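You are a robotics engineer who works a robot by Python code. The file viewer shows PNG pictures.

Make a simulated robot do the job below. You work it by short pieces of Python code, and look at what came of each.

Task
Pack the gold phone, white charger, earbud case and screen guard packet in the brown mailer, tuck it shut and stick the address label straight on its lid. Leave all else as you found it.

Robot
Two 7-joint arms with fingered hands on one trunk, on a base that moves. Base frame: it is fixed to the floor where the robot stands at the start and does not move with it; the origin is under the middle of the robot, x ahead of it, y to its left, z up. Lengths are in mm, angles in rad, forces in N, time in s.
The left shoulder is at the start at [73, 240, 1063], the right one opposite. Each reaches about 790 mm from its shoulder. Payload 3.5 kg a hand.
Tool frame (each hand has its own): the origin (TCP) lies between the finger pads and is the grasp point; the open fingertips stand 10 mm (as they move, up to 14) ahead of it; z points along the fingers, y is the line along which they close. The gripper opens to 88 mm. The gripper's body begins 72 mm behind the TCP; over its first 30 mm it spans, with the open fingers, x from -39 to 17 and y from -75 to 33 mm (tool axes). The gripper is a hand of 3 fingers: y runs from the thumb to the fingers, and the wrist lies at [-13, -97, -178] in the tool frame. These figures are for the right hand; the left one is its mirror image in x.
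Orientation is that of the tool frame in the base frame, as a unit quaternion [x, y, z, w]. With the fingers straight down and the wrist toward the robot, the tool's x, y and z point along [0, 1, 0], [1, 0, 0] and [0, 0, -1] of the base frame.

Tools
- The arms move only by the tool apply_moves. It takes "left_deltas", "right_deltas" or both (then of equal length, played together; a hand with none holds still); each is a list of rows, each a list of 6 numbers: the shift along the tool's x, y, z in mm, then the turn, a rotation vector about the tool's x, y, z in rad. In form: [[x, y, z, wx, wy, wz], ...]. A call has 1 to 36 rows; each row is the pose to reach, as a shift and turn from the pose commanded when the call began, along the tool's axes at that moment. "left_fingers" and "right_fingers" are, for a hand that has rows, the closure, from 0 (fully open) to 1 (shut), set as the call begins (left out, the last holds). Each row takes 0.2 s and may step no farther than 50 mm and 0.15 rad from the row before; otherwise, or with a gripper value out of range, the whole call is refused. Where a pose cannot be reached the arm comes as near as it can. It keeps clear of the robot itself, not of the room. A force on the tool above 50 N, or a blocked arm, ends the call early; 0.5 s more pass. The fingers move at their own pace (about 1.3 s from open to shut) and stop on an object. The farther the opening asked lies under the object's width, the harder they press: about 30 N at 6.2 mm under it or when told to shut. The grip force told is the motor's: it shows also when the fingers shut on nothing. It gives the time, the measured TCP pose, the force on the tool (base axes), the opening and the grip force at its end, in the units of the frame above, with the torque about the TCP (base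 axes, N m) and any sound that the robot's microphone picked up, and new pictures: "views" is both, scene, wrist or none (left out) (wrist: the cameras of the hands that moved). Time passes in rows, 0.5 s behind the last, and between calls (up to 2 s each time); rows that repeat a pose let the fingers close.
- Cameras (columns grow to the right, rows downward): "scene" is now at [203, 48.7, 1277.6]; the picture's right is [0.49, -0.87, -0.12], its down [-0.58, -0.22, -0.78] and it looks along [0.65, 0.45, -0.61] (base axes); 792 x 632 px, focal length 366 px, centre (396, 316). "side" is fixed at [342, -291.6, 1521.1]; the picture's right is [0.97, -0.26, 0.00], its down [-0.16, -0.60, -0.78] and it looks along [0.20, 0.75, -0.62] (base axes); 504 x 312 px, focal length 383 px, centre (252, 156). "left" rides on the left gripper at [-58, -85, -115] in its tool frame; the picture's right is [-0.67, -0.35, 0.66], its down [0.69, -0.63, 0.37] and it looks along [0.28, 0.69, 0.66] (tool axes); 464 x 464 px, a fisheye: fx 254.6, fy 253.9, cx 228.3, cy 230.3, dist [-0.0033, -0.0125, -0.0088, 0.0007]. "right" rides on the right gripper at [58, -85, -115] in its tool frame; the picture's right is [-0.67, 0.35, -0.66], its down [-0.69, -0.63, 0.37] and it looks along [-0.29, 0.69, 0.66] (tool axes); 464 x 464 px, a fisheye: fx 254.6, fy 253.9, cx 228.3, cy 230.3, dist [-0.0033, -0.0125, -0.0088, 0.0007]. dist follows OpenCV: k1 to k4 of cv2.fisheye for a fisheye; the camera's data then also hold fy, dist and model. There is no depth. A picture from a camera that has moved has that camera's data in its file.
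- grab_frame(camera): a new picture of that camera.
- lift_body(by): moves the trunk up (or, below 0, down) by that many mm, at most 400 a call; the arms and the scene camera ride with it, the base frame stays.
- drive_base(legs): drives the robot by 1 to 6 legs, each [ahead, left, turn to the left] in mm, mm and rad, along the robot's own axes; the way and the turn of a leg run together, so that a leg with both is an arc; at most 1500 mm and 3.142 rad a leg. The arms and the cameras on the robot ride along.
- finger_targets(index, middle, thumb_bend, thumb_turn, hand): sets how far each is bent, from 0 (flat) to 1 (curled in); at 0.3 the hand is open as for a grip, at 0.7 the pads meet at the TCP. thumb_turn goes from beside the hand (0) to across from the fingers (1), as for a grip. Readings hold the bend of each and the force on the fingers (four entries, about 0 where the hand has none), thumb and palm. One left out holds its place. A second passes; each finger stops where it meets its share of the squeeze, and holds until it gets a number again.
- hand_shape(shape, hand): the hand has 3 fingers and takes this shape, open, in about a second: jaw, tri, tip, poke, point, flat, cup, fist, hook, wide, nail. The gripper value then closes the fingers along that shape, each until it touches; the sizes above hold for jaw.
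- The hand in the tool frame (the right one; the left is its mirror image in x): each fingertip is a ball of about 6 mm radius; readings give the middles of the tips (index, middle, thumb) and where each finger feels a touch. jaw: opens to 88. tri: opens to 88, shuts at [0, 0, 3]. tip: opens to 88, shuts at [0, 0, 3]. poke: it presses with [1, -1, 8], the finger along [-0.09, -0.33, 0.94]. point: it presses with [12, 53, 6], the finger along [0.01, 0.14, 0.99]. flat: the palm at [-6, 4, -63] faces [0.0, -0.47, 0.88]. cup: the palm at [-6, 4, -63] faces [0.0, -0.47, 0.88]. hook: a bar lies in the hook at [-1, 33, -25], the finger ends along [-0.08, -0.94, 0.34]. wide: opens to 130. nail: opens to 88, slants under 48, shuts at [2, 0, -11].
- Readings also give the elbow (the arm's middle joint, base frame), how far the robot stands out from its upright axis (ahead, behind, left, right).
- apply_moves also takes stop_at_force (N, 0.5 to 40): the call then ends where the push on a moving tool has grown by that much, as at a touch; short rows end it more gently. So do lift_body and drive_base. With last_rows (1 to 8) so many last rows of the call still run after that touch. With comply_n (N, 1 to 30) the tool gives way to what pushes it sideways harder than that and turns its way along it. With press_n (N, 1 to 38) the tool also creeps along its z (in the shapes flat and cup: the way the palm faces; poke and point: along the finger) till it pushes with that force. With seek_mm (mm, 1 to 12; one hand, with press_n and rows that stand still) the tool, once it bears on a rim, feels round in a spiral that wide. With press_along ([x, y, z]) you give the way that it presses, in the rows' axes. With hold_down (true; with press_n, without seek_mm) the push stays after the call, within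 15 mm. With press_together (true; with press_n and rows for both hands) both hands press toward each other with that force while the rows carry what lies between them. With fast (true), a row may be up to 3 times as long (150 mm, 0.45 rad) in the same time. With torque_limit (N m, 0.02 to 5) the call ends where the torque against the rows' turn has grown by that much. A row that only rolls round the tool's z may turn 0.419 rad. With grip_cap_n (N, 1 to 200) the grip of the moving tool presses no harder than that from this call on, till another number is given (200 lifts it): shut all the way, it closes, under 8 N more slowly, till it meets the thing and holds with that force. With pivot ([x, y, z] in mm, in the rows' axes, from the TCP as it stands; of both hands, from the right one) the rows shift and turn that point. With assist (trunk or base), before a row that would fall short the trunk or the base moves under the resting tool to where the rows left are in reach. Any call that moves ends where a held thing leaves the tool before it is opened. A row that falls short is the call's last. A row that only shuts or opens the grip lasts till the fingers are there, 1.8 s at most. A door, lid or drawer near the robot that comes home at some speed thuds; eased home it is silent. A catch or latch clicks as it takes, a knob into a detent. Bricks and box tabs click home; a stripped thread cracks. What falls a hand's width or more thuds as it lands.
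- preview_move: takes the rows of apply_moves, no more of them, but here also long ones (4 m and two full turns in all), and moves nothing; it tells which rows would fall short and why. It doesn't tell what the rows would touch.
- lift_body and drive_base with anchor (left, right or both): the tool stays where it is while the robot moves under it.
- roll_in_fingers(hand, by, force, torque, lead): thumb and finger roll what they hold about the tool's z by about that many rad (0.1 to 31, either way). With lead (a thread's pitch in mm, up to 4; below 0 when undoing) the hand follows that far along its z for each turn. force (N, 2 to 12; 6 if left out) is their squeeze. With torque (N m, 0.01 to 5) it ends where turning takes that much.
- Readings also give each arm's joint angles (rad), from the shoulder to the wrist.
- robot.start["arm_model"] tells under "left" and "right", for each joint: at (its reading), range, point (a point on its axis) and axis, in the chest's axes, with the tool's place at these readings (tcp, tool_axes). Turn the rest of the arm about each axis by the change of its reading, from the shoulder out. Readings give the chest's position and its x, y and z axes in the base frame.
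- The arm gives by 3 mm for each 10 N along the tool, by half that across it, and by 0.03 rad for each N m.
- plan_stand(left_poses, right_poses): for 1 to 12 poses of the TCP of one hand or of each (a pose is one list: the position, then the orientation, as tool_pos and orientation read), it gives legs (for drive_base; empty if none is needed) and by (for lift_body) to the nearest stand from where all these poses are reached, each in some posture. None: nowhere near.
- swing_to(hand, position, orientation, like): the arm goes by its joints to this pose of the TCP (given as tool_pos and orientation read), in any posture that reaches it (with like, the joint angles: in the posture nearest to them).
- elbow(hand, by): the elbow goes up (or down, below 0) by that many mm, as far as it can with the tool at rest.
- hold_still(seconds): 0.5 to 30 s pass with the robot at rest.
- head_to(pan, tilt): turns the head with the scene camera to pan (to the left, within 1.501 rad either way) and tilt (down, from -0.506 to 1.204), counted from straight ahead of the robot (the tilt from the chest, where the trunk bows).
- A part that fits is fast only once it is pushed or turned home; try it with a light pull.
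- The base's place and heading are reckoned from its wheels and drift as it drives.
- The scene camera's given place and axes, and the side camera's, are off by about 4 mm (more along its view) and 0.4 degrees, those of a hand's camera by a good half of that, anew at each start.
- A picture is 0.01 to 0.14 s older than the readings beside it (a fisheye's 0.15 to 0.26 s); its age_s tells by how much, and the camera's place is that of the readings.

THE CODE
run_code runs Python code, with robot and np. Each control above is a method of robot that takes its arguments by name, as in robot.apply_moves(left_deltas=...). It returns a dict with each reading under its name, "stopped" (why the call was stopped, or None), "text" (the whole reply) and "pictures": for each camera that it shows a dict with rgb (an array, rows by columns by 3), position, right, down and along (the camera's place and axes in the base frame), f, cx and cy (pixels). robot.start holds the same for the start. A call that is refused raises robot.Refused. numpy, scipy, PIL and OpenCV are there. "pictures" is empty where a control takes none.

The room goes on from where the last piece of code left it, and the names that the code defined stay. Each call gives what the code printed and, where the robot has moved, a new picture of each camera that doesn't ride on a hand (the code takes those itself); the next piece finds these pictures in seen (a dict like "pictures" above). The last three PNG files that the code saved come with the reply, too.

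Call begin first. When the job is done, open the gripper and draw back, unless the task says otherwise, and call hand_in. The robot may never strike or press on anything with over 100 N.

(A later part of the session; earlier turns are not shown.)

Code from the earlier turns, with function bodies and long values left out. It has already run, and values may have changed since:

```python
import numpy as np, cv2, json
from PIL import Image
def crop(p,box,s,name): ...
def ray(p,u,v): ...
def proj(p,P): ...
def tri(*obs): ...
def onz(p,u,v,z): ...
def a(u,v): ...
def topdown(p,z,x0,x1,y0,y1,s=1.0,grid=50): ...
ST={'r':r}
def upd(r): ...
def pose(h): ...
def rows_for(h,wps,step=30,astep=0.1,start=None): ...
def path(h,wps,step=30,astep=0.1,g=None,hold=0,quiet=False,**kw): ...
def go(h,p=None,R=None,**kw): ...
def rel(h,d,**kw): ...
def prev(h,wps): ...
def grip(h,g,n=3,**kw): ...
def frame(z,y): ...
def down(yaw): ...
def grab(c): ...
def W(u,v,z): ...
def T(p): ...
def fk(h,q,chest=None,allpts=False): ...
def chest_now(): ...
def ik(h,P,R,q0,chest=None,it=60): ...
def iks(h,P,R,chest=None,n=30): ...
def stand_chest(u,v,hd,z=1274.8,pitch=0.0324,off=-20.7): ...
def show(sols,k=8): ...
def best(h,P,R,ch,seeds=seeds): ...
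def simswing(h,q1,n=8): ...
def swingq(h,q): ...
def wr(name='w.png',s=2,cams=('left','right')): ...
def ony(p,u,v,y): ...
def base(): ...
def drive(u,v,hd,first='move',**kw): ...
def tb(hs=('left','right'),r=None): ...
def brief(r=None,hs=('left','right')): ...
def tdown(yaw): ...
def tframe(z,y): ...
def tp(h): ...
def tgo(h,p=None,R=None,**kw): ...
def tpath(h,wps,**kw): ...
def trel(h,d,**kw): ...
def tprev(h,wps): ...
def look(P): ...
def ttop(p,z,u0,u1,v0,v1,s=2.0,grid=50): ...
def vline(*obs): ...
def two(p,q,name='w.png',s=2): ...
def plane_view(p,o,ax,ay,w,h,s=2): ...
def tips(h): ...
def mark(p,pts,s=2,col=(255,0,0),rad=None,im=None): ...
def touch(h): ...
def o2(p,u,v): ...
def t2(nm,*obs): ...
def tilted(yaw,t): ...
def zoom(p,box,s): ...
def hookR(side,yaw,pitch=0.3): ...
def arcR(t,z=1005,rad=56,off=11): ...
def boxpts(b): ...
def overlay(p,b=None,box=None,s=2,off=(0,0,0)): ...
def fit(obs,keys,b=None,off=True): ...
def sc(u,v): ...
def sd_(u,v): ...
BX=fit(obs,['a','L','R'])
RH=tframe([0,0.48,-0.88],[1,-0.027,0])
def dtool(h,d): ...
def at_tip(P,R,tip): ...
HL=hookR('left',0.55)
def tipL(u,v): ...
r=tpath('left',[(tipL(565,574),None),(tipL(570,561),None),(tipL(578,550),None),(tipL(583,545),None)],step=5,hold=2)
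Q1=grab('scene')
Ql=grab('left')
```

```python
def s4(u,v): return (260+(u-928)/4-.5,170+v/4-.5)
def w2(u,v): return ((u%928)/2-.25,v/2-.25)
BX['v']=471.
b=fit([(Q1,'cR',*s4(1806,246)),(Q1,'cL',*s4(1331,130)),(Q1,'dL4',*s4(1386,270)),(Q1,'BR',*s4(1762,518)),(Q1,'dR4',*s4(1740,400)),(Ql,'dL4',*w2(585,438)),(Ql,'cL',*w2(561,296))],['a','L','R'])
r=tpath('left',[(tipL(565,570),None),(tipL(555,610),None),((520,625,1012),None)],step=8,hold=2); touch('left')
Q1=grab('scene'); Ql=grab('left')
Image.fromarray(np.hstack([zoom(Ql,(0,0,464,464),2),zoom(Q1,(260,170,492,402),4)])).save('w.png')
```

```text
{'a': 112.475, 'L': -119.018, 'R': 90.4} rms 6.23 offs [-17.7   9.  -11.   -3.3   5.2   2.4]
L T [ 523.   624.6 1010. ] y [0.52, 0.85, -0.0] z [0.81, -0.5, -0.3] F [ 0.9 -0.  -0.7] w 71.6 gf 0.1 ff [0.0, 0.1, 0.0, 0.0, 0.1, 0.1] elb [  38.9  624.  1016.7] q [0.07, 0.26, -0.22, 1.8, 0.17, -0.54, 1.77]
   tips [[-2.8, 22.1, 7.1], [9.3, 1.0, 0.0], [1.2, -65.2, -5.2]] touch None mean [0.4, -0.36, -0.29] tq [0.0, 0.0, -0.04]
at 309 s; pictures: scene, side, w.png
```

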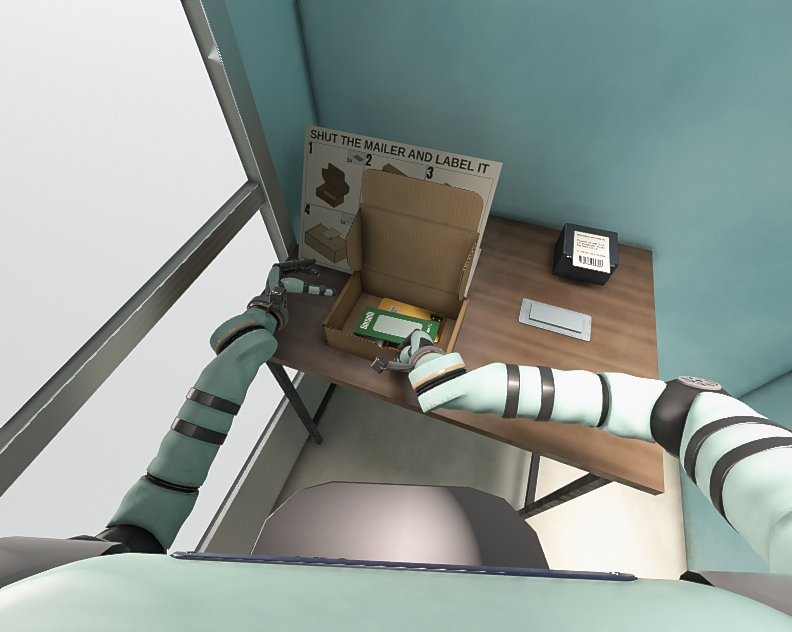

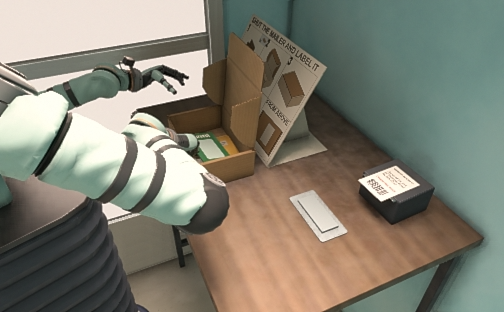

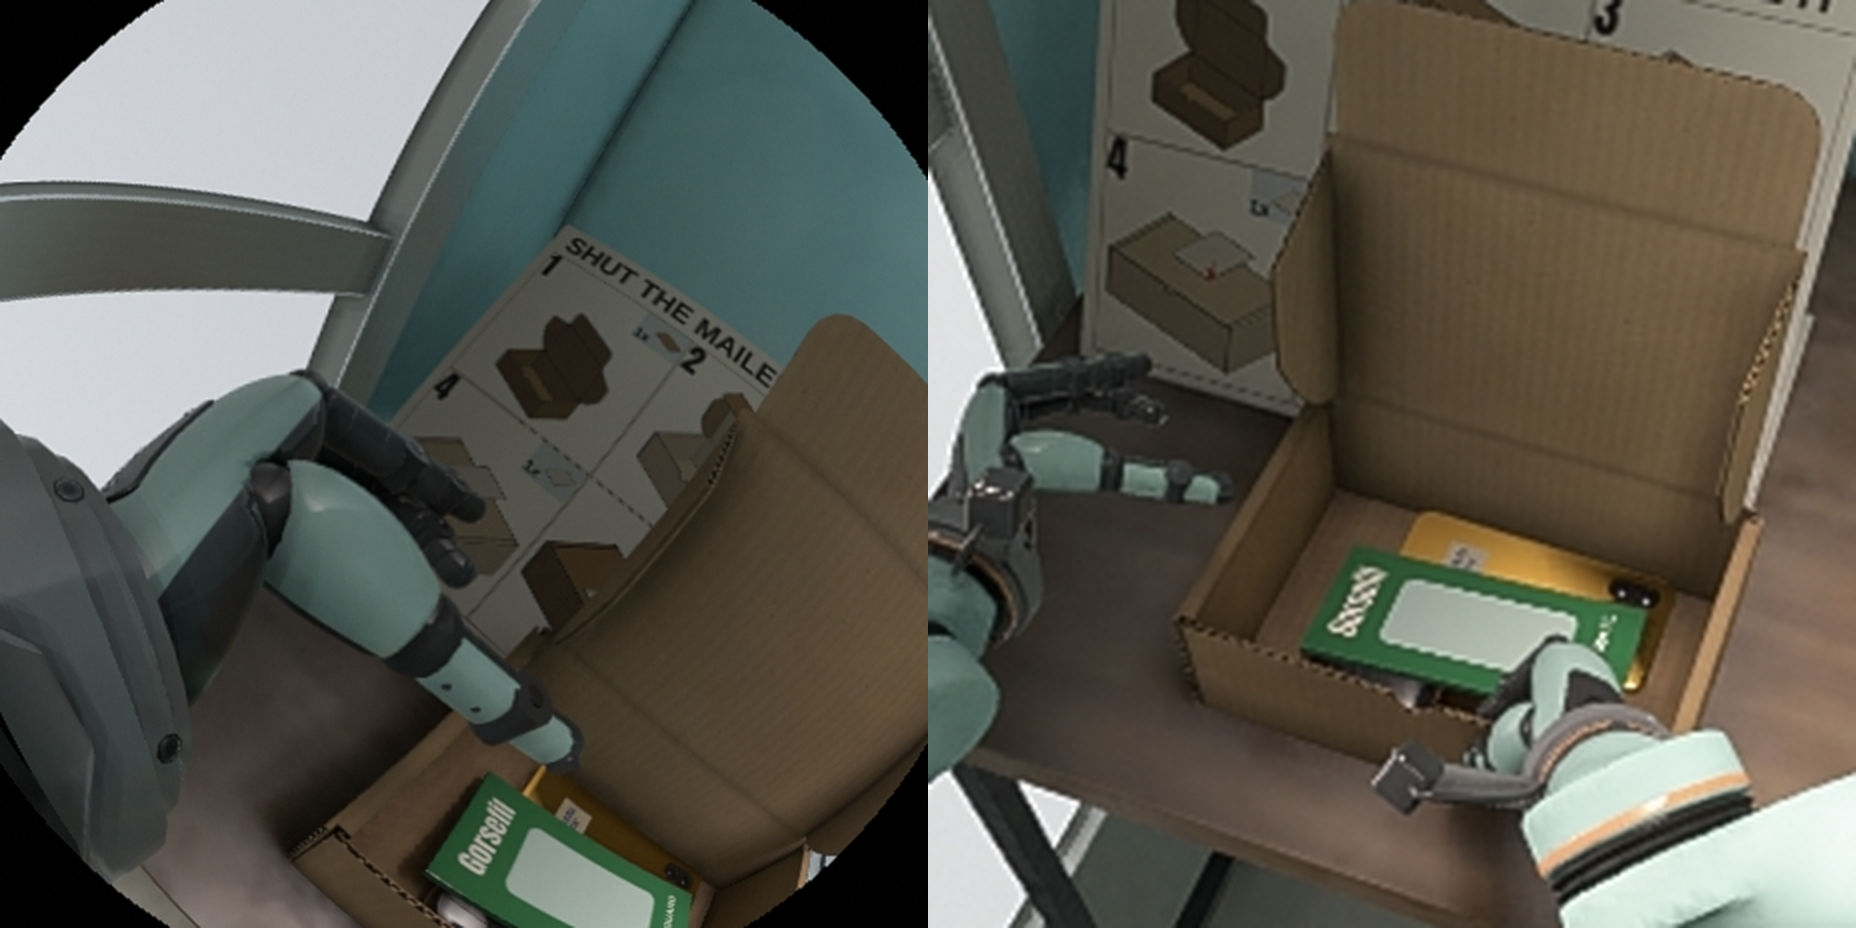

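```python
BX['L']=90.
BX=fit([(Q1,'cR',*s4(1806,252)),(Q1,'cL',*s4(1331,133)),(Q1,'dL4',*s4(1274,266)),(Q1,'BR',*s4(1762,518)),(Q1,'FL',*s4(1172,621)),(Q1,'dR4',*s4(1740,403)),(Ql,'dL4',*w2(711,488)),(Ql,'cL',*w2(738,393)),(Ql,'FL',*w2(291,855))],['a','L','R'])
Image.fromarray(np.hstack([overlay(Ql),overlay(Q1,box=(260,170,492,402),s=4,off=(4,0,2))])).save('w.png')
```

```text
{'a': 99.059, 'L': 94.109, 'R': 95.565} rms 2.51 offs [  0.4   1.1   2.5 -12.7   3.3   0.8]
at 309 s; pictures: w.png
```

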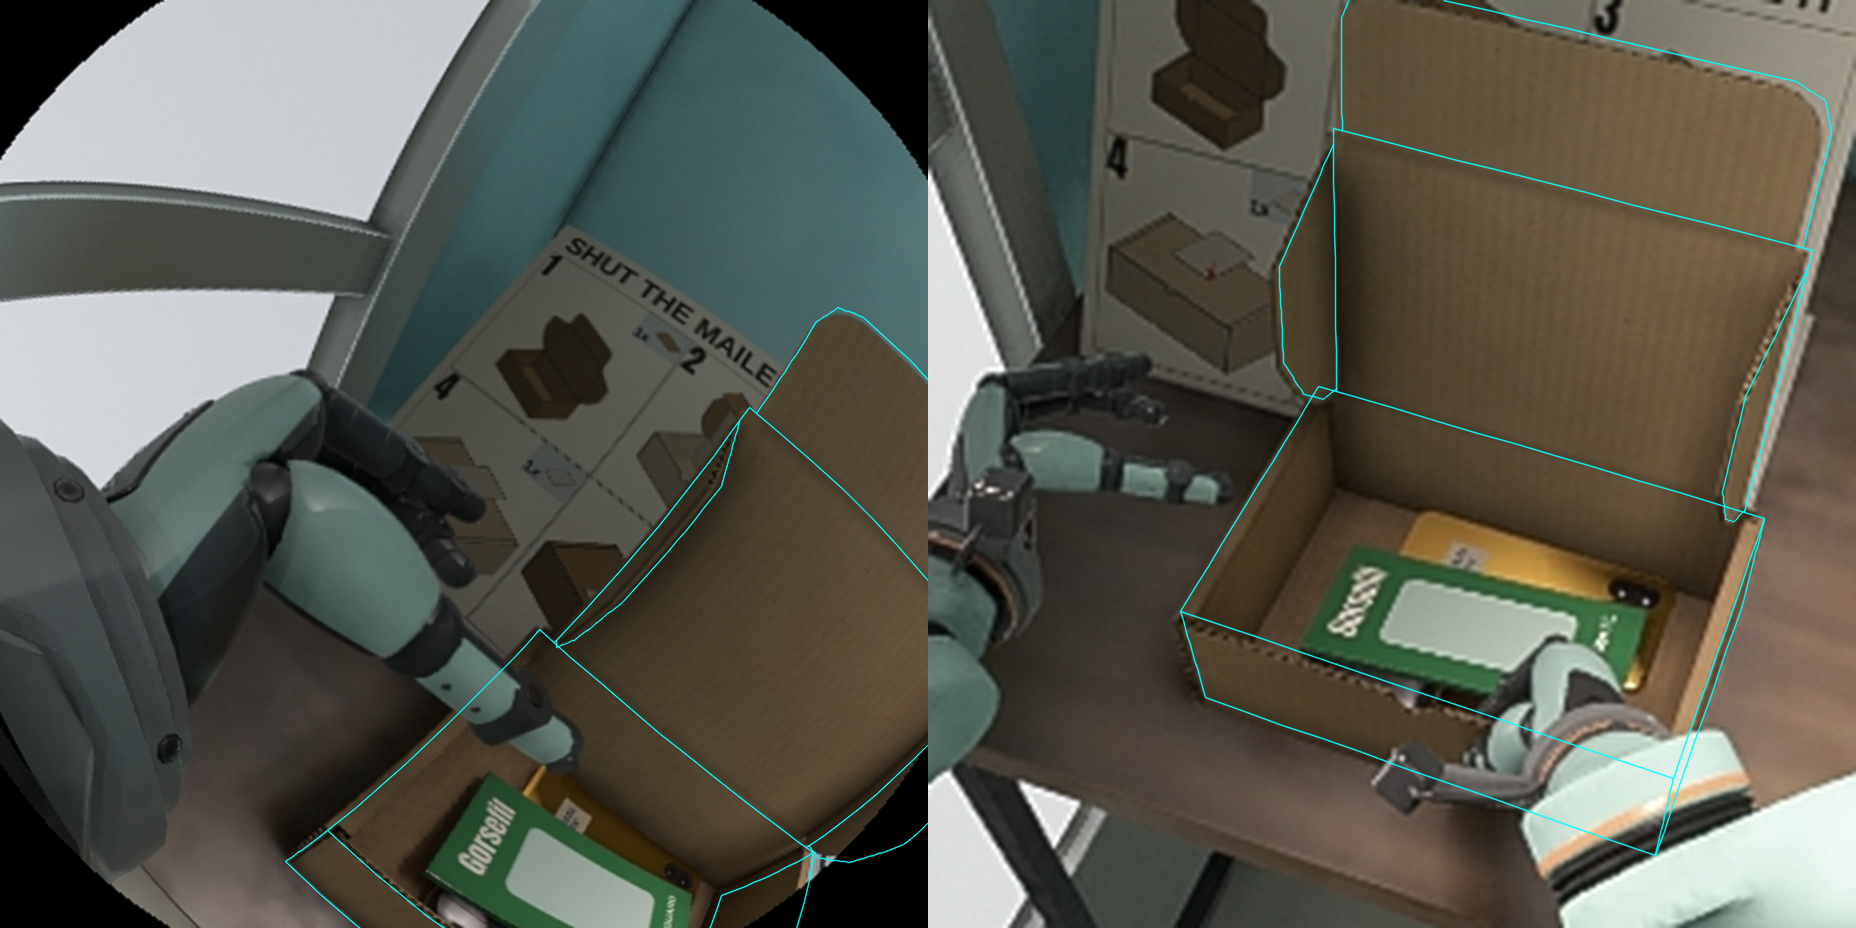

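```python
BX.update(a=98.5,L=93.5,R=96.)
r=upd(robot.hand_shape(shape='jaw',hand='left')); touch('left')
HU,HZ=614.,932.
def pinch(a,K,w=55):
    a=np.radians(a);K=np.radians(K); c=np.array([HU-153*np.cos(a),HZ+153*np.sin(a)]); return c+w*np.array([-np.cos(a-K),np.sin(a-K)])
def Ltk(a,K,tau,v=535,w=55):
    p=pinch(a,K,w); t=np.radians(tau); return ((p[0]-3*np.sin(t),v,p[1]+3*np.cos(t)),tilted(-0.03,t))
tprev('left',[((480,600,1100),tilted(-0.1,0.8)),((560,545,1200),tilted(0,0.4)),((635,535,1185),tilted(0,0.2)),Ltk(98.5,0,10),Ltk(96,30,40),Ltk(96,60,60),Ltk(96,90,70),Ltk(96,120,72)])
ch=chest_now(); q=ST['r']['left_joint angles']
for P,R in [((480,600,1100),tilted(-0.1,0.8)),((560,545,1200),tilted(0,0.4)),((635,535,1185),tilted(0,0.2)),Ltk(98.5,0,10),Ltk(96,30,40),Ltk(96,60,60),Ltk(96,90,70),Ltk(96,120,72)]:
    q2,pts=ik('left',W(*P),R,q,ch)
    if q2 is None: print(P,None); continue
    q=q2; print(np.array(P),np.round(q,2).tolist(),T(pts[3]),T(pts[5]))
```

```text
tips [[-5.0, 45.4, 4.0], [8.8, 49.1, 2.7], [0.4, -49.4, 0.9]] touch None mean None tq [0.03, 0.0, -0.01]
every row is in reach
left fingertips at the last pose, as now bent (base frame): [[500.0, 619.0, 1106.0], [498.0, 633.0, 1109.0], [467.0, 620.0, 1015.0]]
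[ 480  600 1100] [0.27, 0.89, -0.58, 2.18, 0.01, -0.68, 1.23] [  40.5  776.4 1124. ] [ 287.1  632.1 1154.4]
[ 560  545 1200] [1.03, 0.78, -0.77, 1.98, 0.98, -1.5, 1.36] [ 220.3  760.9 1234.3] [ 401.5  557.7 1326.1]
[ 635  535 1185] [1.24, 0.59, -0.85, 1.49, 1.17, -1.44, 1.15] [ 277.9  708.  1264.6] [ 504.3  547.8 1339.9]
[ 644.2  535.  1140.7] [1.19, 0.55, -0.88, 1.4, 1.11, -1.33, 1.05] [ 278.1  699.7 1245.4] [ 518.3  551.5 1299. ]
[ 605.7  535.  1136.7] [0.84, 0.67, -0.87, 1.83, 0.26, -1.02, 1.38] [ 203.   740.2 1170.4] [ 417.6  553.4 1210.7]
[ 582.9  535.  1118. ] [0.53, 0.56, -0.77, 1.82, -0.58, -0.72, 1.63] [ 142.7  711.7 1093.9] [ 380.9  553.8 1123. ]
[ 572.5  535.  1090.9] [0.36, 0.41, -0.66, 1.69, -1.35, -0.53, 2.06] [ 109.3  668.2 1052.6] [ 372.7  553.7 1060.8]
[ 576.9  535.  1062.7] [0.36, 0.38, -0.7, 1.56, -1.62, -0.6, 2.37] [ 113.   661.4 1050.6] [ 378.2  553.7 1025.5]
at 310 s; pictures: scene, side
```

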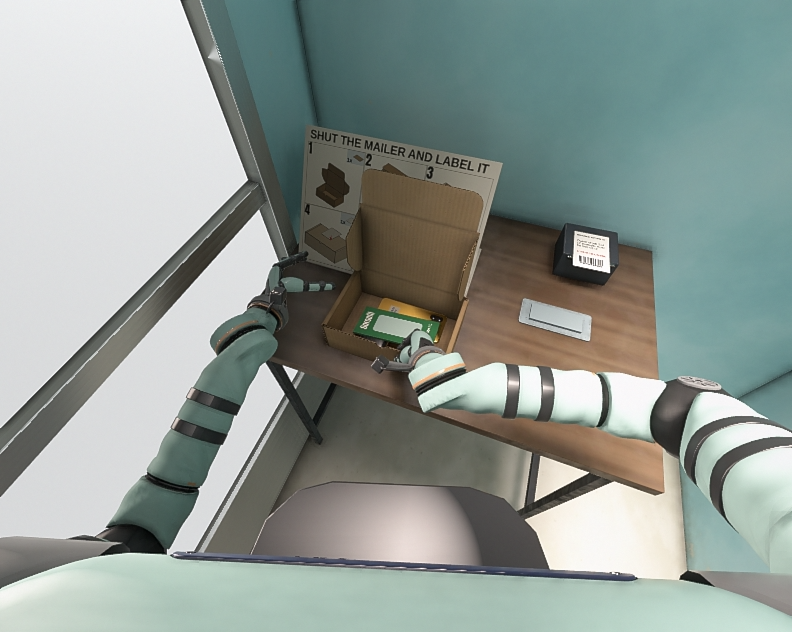

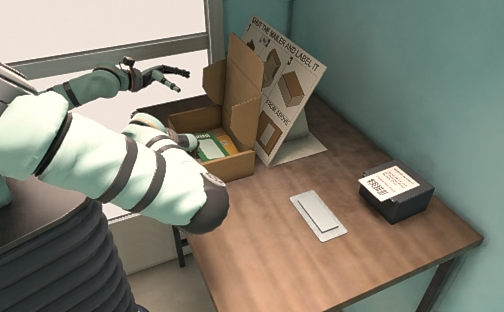

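```python
r=trel('right',(0,0,3),step=1)
r=grip('right',0.6,n=4)
drive(70,226,0.3,anchor='both')
H=look((540,470,960))
Pr=grab('right'); Pl=grab('left')
Image.fromarray(np.hstack([overlay(Pl),overlay(Pr)])).save('w.png')
```

```text
R T [456.3 438.6 905.8] y [1.0, -0.02, -0.01] z [-0.0, 0.48, -0.88] F [ 1.5 -0.9 11. ] w 0.0 gf 30.1 ff [20.3, 10.6, 0.1, 0.0, 30.4, 0.1] elb [ 388.3   62.3 1105.1] q [0.71, 0.48, -1.33, 1.81, 0.43, -1.47, 2.54]
R T [456.  439.2 907.4] y [1.0, -0.02, -0.01] z [-0.0, 0.48, -0.88] F [ 0.2 -0.2  0.3] w 33.2 gf 0.0 ff [0.0, 0.0, 0.0, 0.0, 0.1, 0.0] elb [ 388.8   62.2 1105.5] q [0.71, 0.48, -1.33, 1.82, 0.43, -1.48, 2.54]
base [77.95, 225.76, 0.3] dt 2.4 [595.0, 259.0, 449.0, 316.0]
L T [ 522.7  625.7 1009.4] y [0.52, 0.85, -0.0] z [0.81, -0.5, -0.3] F [ 0.  -0.6  0.1] w 87.7 gf 0.1 ff [0.0, 0.0, 0.0, 0.1, 0.0, 0.0] elb [  37.2  610.4 1050.4] q [0.12, 0.5, -0.21, 1.69, 0.36, -0.42, 1.75]
R T [455.7 439.7 907.2] y [1.0, -0.02, -0.02] z [-0.0, 0.48, -0.88] F [0.2 0.5 0.1] w 33.2 gf 0.0 ff [0.0, 0.0, 0.0, 0.1, 0.1, 0.0] elb [ 379.9   59.8 1101.8] q [0.79, 0.22, -1.31, 1.54, 0.45, -1.47, 2.51]
at 317 s; pictures: scene, side, w.png
```

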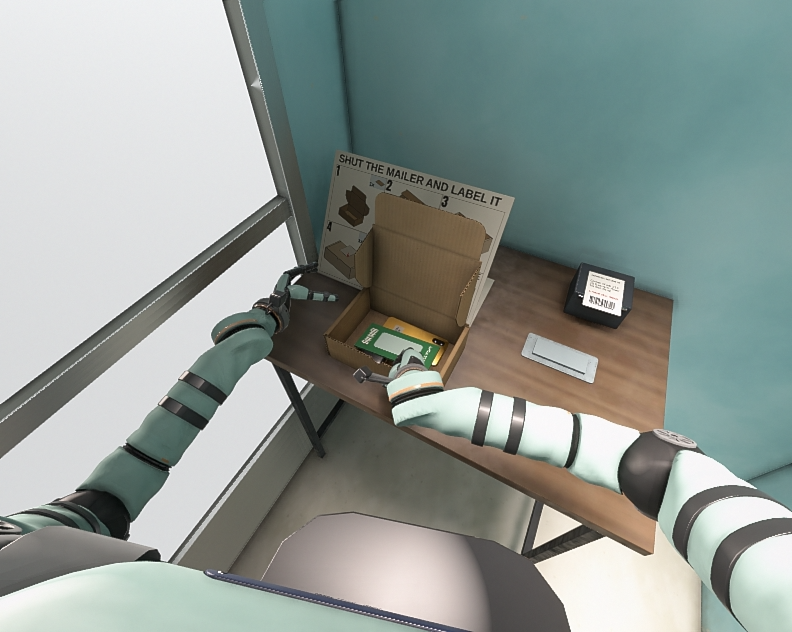

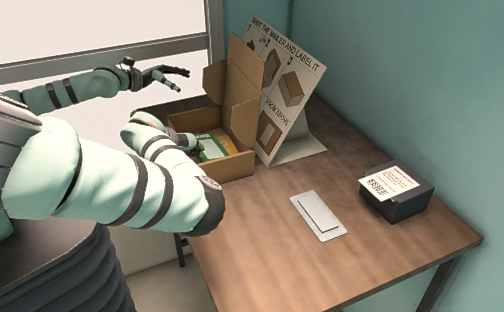

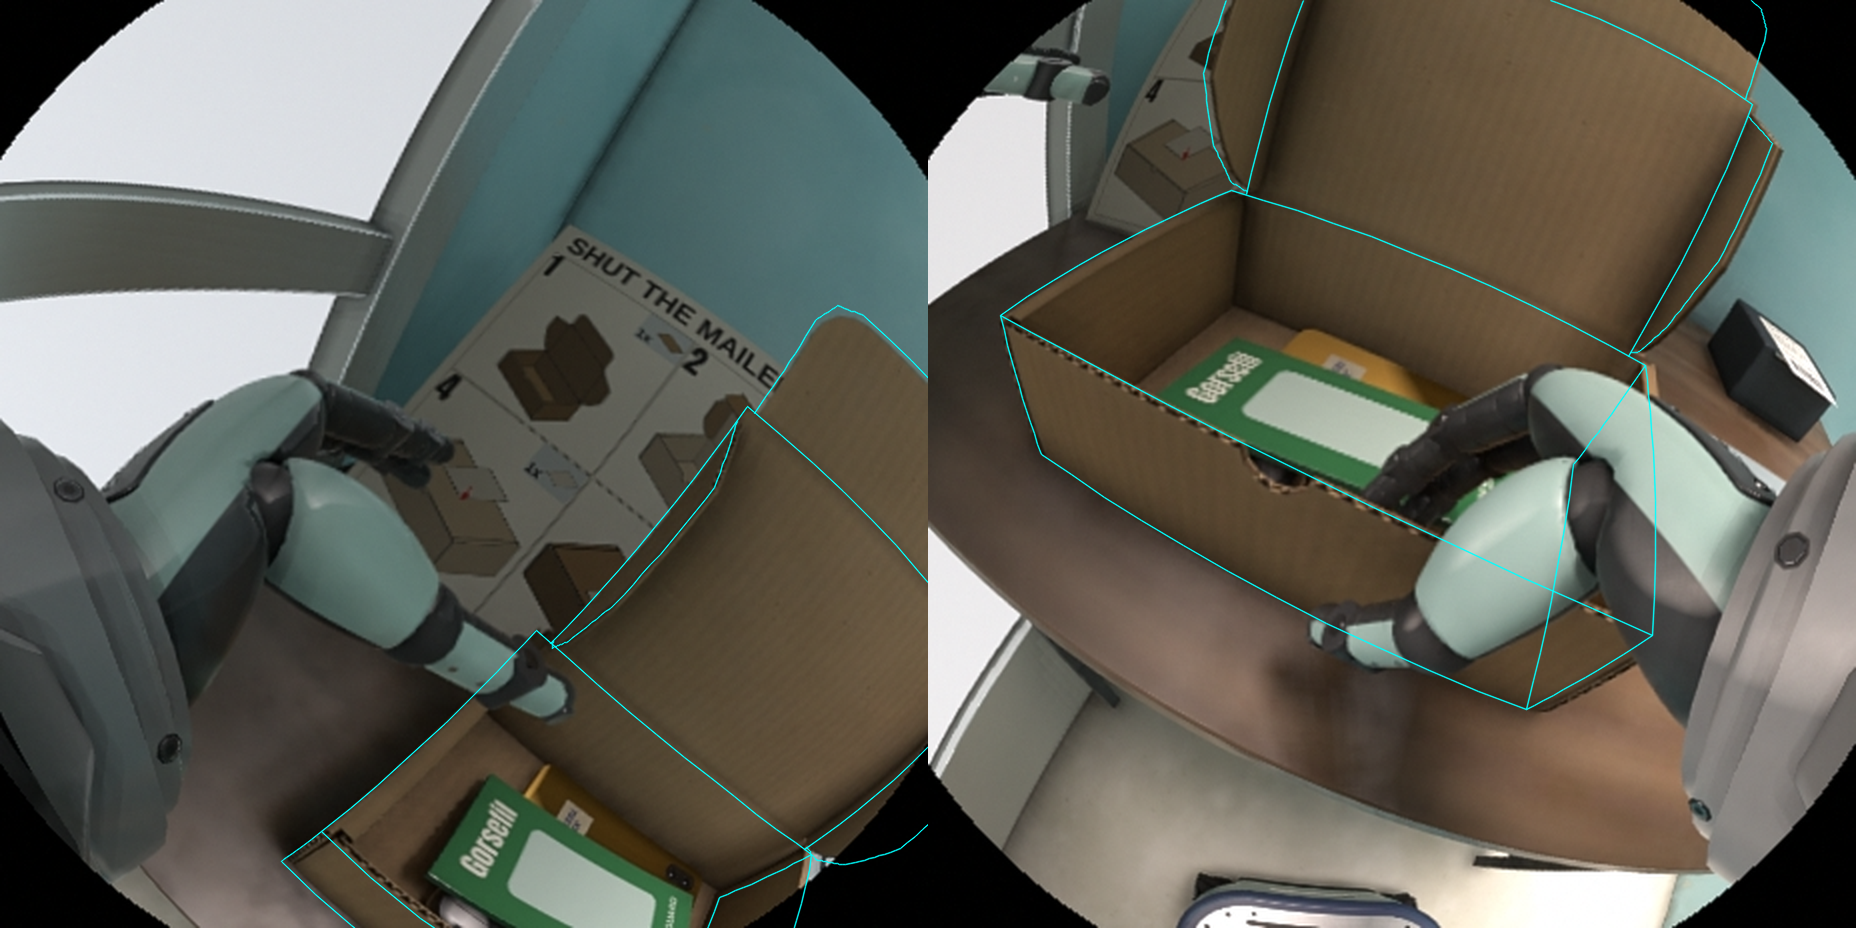

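```python
r=tgo('right',(455.5,428,909),RH,step=8,hold=1)
r=grip('right',1.0,n=6,grip_cap_n=30)
r=upd(robot.apply_moves(right_deltas=[[0]*6]*10,press_n=14,press_along=dtool('right',(0,0,-1)),hold_down=True)); tb(('right',))
r=tgo('left',(510,590,1100),tilted(-0.2,0.9),g=0.4)
r=tgo('left',(570,545,1195),tilted(-0.03,0.5))
r=tgo('left',(632,535,1185),tilted(-0.03,0.2),hold=2); print(tips('left'))
Pl=grab('left')
Image.fromarray(np.hstack([overlay(Pl),overlay(grab('side'),box=(160,0,305,145),s=6.4,off=(-1,-6,4))])).save('w.png')
```

```text
R T [455.8 427.3 909.5] y [1.0, -0.02, -0.02] z [-0.0, 0.48, -0.88] F [0.6 0.2 0.9] w 33.2 gf 0.1 ff [0.0, 0.0, 0.1, 0.1, 0.1, 0.0] elb [ 381.8   49.1 1100.9] q [0.77, 0.26, -1.3, 1.59, 0.45, -1.48, 2.51]
R T [456.2 427.2 909.4] y [1.0, -0.03, -0.01] z [-0.0, 0.48, -0.88] F [ 0.3 -0.9  0. ] w 0.1 gf 29.9 ff [20.4, 8.3, 0.1, 0.1, 28.5, 0.1] elb [ 381.7   47.7 1099.9] q [0.77, 0.26, -1.3, 1.59, 0.45, -1.48, 2.51]
R T [456.1 427.7 907.7] y [1.0, -0.02, -0.01] z [0.0, 0.48, -0.88] F [ 0.5 -1.9 14.2] w 0.1 gf 29.6 ff [21.6, 9.7, 0.1, 0.0, 30.8, 0.1] elb [ 382.3   49.2 1099.7] q [0.77, 0.26, -1.3, 1.58, 0.44, -1.47, 2.5]
L T [ 509.6  589.3 1099.6] y [0.61, -0.13, 0.78] z [0.76, -0.15, -0.63] F [ 0.1 -0.1  0.9] w 52.0 gf 0.0 ff [0.1, 0.0, 0.1, 0.0, 0.1, 0.1] elb [  39.7  710.4 1141.6] q [0.28, 0.96, -0.48, 1.91, -0.09, -0.17, 1.14]
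L T [ 569.4  544.8 1195.7] y [0.88, -0.02, 0.48] z [0.48, -0.02, -0.88] F [ 0.8 -0.4  0.2] w 52.2 gf 0.0 ff [0.0, 0.1, 0.1, 0.1, 0.0, 0.1] elb [ 168.3  731.8 1284.1] q [1.06, 1.09, -0.94, 1.95, 0.84, -1.0, 1.29]
L T [ 632.7  536.5 1185.1] y [0.98, -0.03, 0.21] z [0.21, -0.0, -0.98] F [-0.7  0.3 -0.2] w 52.2 gf 0.0 ff [0.0, 0.0, 0.0, 0.0, 0.0, 0.0] elb [ 245.6  679.  1315. ] q [1.33, 0.86, -1.08, 1.48, 1.32, -1.12, 0.98]
[[ 665.5  529.9 1187.3]
 [ 664.8  544.9 1188.6]
 [ 601.1  537.6 1176.8]]
at 329 s; pictures: scene, side, w.png
```

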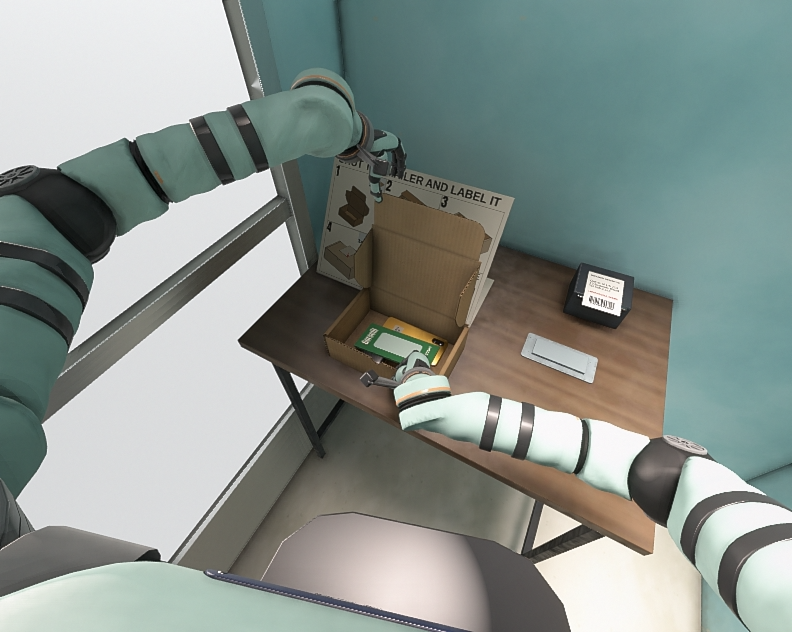

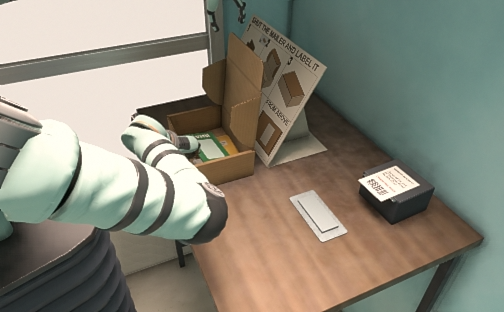

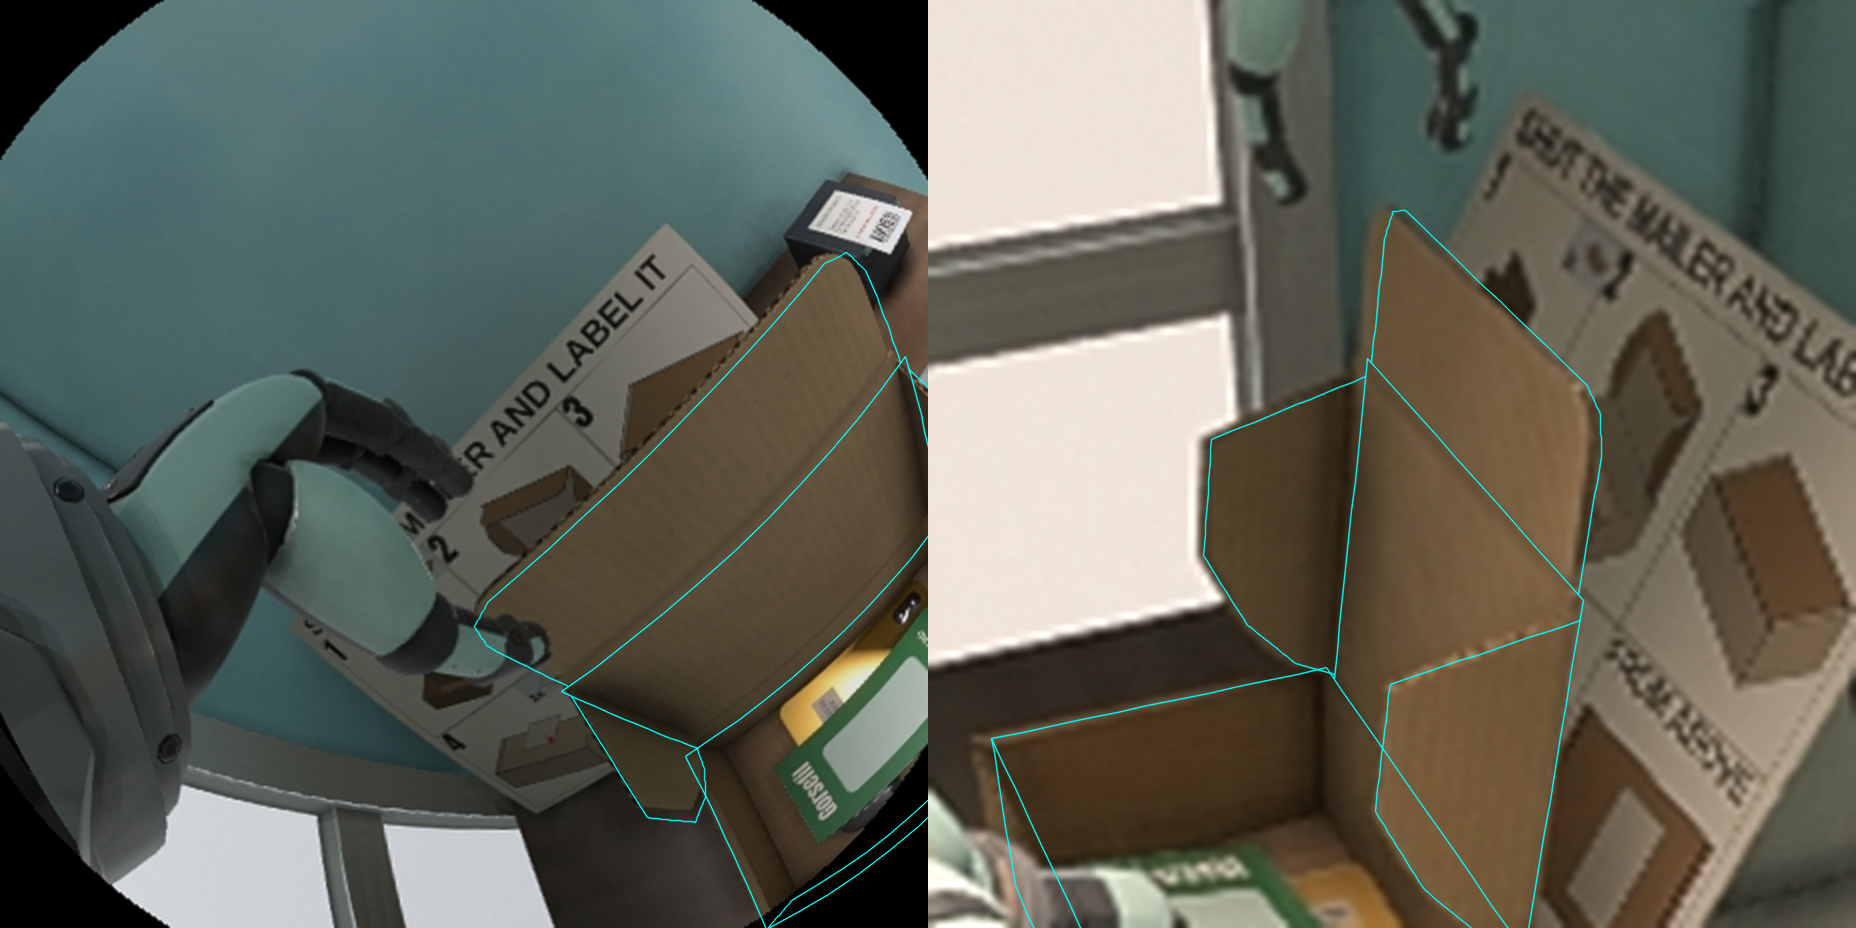

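```python
HU=616.
r=tpath('left',[((646,535,1165),tilted(-0.03,0.05)),Ltk(98.5,0,2)],step=10,hold=1)
r=grip('left',1.0,n=7,grip_cap_n=22); touch('left')
r=tpath('left',[Ltk(98.5,8,18),Ltk(98,18,28),Ltk(97.5,30,38),Ltk(97,45,48)],step=5,astep=0.06,hold=2); touch('left'); tb(('right',))
def LS(b=None): Image.fromarray(np.hstack([overlay(grab('left'),b),overlay(grab('side'),b,box=(150,0,320,170),s=928/170,off=(-3,-6,4))])).save('w.png')
BX.update(a=97,K=45); LS()
```

```text
L T [ 645.6  535.2 1140.9] y [1.0, -0.03, 0.04] z [0.04, -0.0, -1.0] F [-0.5  0.2  0.3] w 52.2 gf 0.1 ff [0.0, 0.0, 0.1, 0.0, 0.0, 0.1] elb [ 272.7  649.9 1302.6] q [1.35, 0.72, -1.12, 1.24, 1.47, -1.19, 0.84]
L T [ 646.3  534.5 1140.7] y [1.0, -0.03, 0.04] z [0.04, -0.0, -1.0] F [-1.2 -1.4  0.1] w 0.0 gf 21.8 ff [14.3, 7.4, 0.0, 0.0, 21.8, 0.0] elb [ 272.7  649.9 1302.6] q [1.35, 0.72, -1.12, 1.24, 1.48, -1.19, 0.84]
   tips [[-5.0, 0.8, 2.6], [11.6, 1.1, 2.3], [-0.2, -7.5, 2.0]] touch [[-4.7, -1.7, 3.3], [10.8, -2.1, 1.5], [-0.2, -5.4, 2.5]] mean [-0.18, -0.08, 0.04] tq [-0.01, 0.01, -0.04]
L T [ 597.2  535.7 1133.9] y [0.67, -0.02, 0.74] z [0.74, -0.02, -0.67] F [-2.3 -1.1  7.5] w 0.0 gf 21.9 ff [19.0, 7.9, 0.0, 0.0, 24.2, 0.1] elb [ 148.9  692.6 1160. ] q [0.67, 0.81, -0.76, 1.82, 0.0, -0.7, 1.39]
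   tips [[-5.0, 0.8, 2.6], [11.1, 2.0, 3.6], [-0.2, -7.5, 2.0]] touch [[-5.4, -2.0, 1.7], [11.1, -1.8, 2.1], [1.2, -5.2, 1.4]] mean [-1.45, -1.47, 7.92] tq [-0.06, 0.17, 0.0]
R T [456.  428.  907.3] y [1.0, -0.02, -0.01] z [0.0, 0.48, -0.88] F [ 2.2  0.6 13. ] w 0.1 gf 30.1 ff [23.6, 7.8, 0.0, 0.1, 29.7, 0.0] elb [ 378.3   47.3 1099.3] q [0.77, 0.25, -1.3, 1.58, 0.43, -1.46, 2.5]
at 337 s; pictures: scene, side, w.png
```

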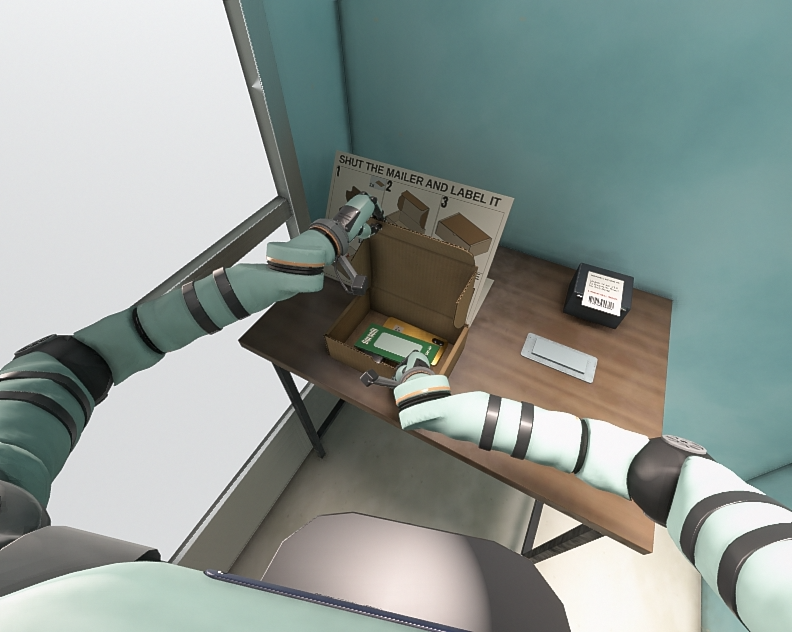

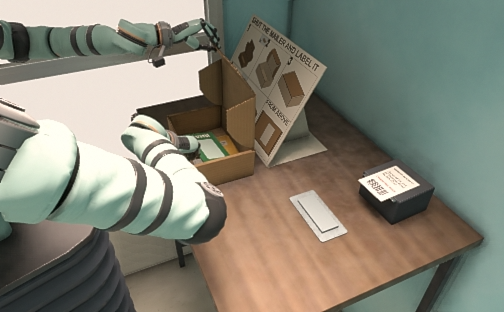

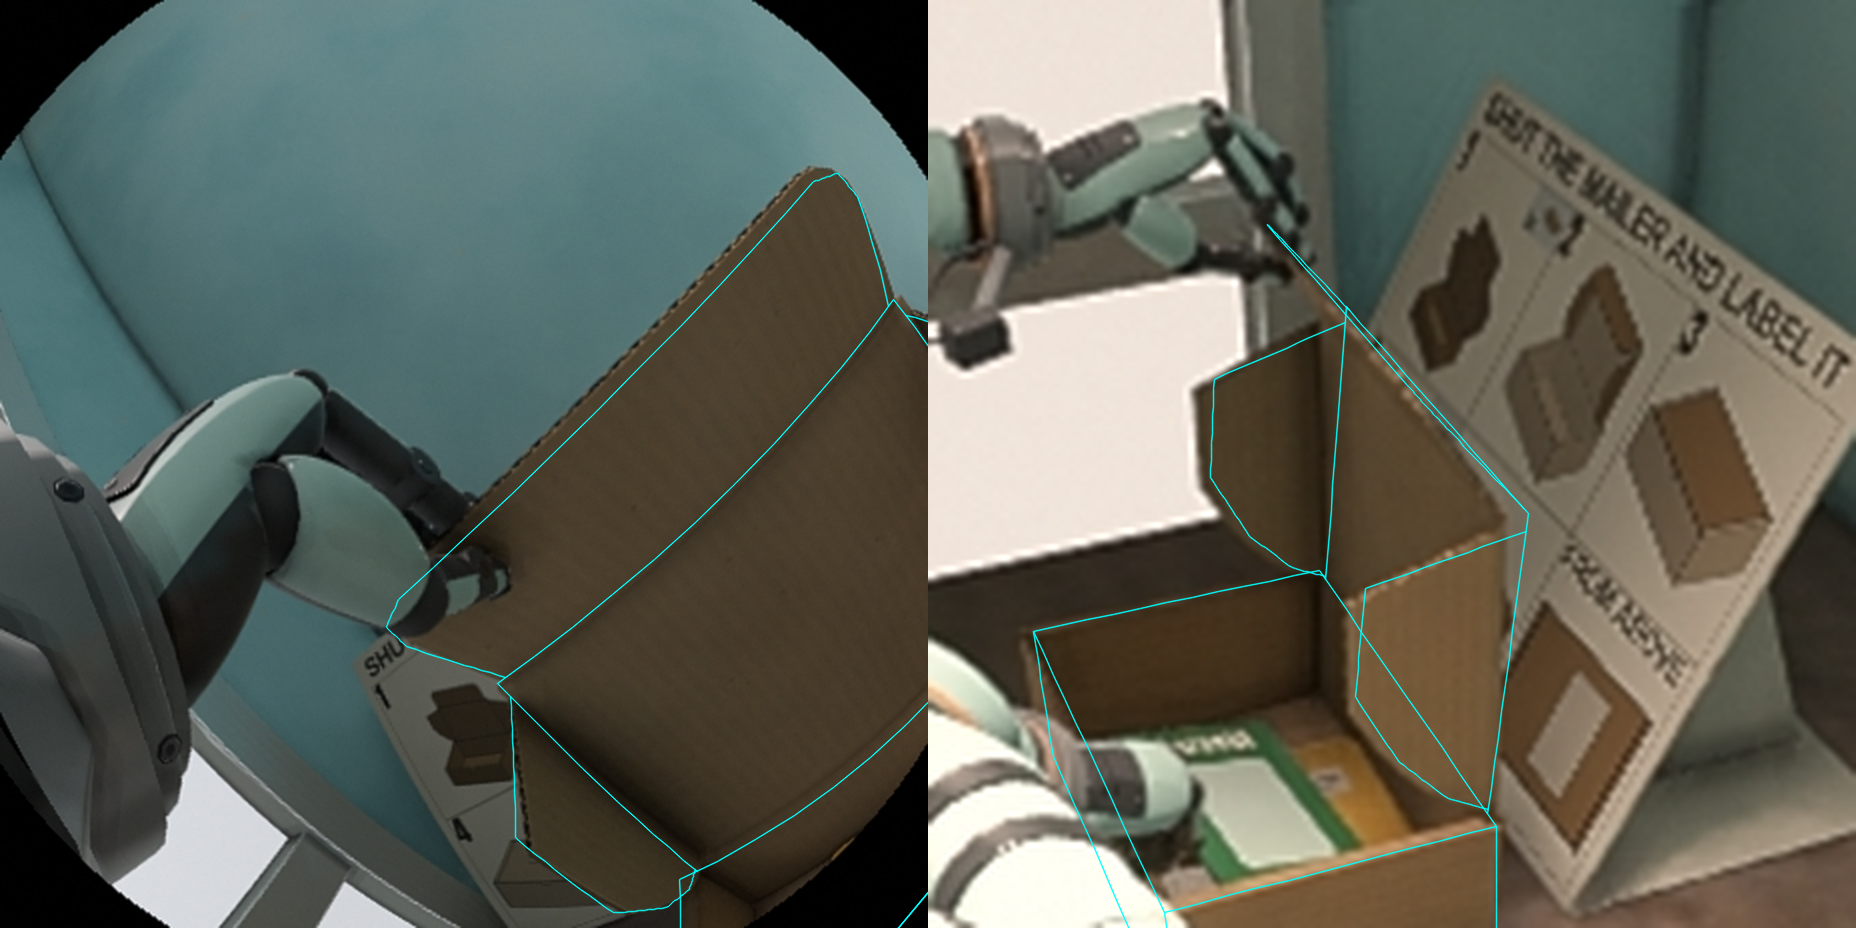

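```python
r=tpath('left',[Ltk(97,60,58),Ltk(97,75,66),Ltk(97,90,72)],step=5,astep=0.06,hold=2); touch('left'); tb(('right',))
BX.update(a=95,K=87); LS()
```

```text
L T [ 576.5  535.8 1090.1] y [0.31, -0.02, 0.95] z [0.95, -0.03, -0.31] F [0.2 0.9 7.6] w 0.0 gf 22.1 ff [18.3, 11.6, 0.0, 0.0, 22.4, 0.1] elb [ 102.4  479.6 1022.8] q [0.21, -0.02, 0.03, 1.6, -1.24, 0.37, 1.11]
   tips [[-5.0, 0.8, 2.6], [11.1, 2.0, 3.6], [0.3, -7.8, 1.7]] touch [[-5.2, -1.8, 4.0], [13.6, -0.8, 7.2], [1.0, -5.4, 0.6]] mean [-0.93, 1.17, 7.17] tq [0.04, -0.23, 0.01]
R T [455.5 426.7 906.4] y [1.0, -0.02, -0.01] z [0.0, 0.48, -0.88] F [ 1.7  0.  14.4] w 0.1 gf 29.9 ff [24.2, 7.6, 0.1, 0.1, 29.9, 0.0] elb [ 378.3   47.3 1099.3] q [0.77, 0.25, -1.3, 1.57, 0.43, -1.46, 2.5]
at 340 s; pictures: scene, side, w.png
```

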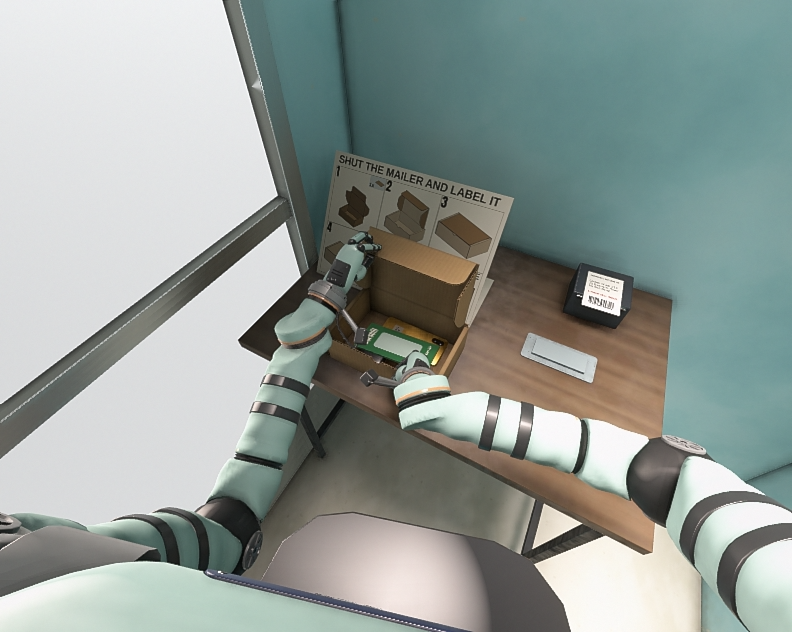

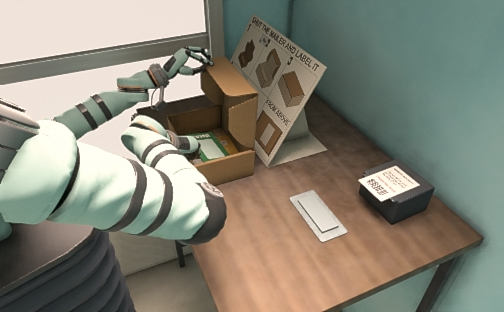

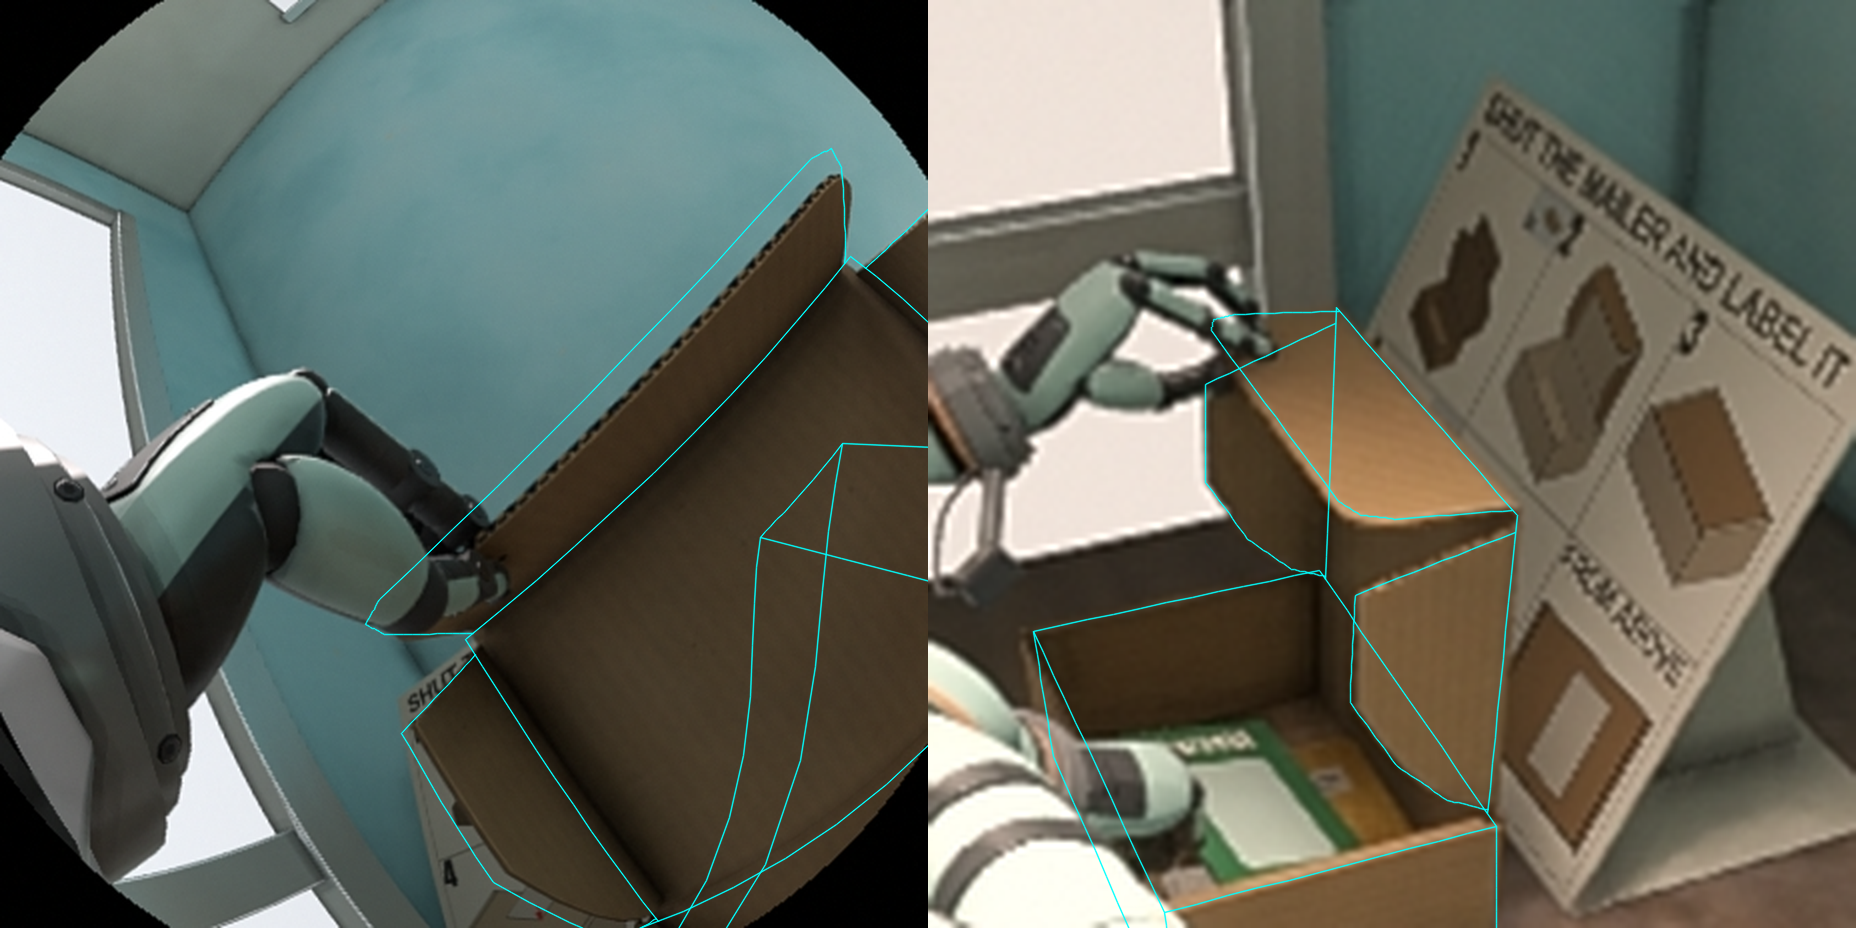

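```python
r=tpath('left',[Ltk(97,102,80),Ltk(97,114,86)],step=2.5,astep=0.03,hold=2,grip_cap_n=14,stop_at_force=6); touch('left'); tb(('right',))
BX.update(a=96,K=115); LS()
```

```text
L T [ 578.1  534.6 1067.5] y [0.06, -0.0, 1.0] z [1.0, -0.03, -0.06] F [-0.3  1.8  9.8] w 0.0 gf 14.3 ff [15.6, 10.0, 0.0, 0.0, 16.6, 0.0] elb [ 125.4  464.8 1028.1] q [0.28, -0.09, 0.13, 1.28, -0.78, 0.84, 0.34]
   tips [[-4.5, 2.5, 3.9], [9.5, 4.5, 4.4], [0.3, -7.8, 1.7]] touch [[-4.2, 0.2, 3.6], [11.6, 1.3, 8.7], [1.2, -7.6, -4.8]] mean [-0.65, 1.94, 9.67] tq [0.1, -0.31, 0.01]
R T [455.7 427.  906.7] y [1.0, -0.02, -0.01] z [0.0, 0.48, -0.88] F [ 1.8  2.3 14.2] w 0.1 gf 29.9 ff [23.4, 7.6, 0.0, 0.0, 29.4, 0.0] elb [ 378.3   47.3 1099.3] q [0.77, 0.25, -1.3, 1.57, 0.43, -1.46, 2.5]
at 343 s; pictures: scene, side, w.png
```

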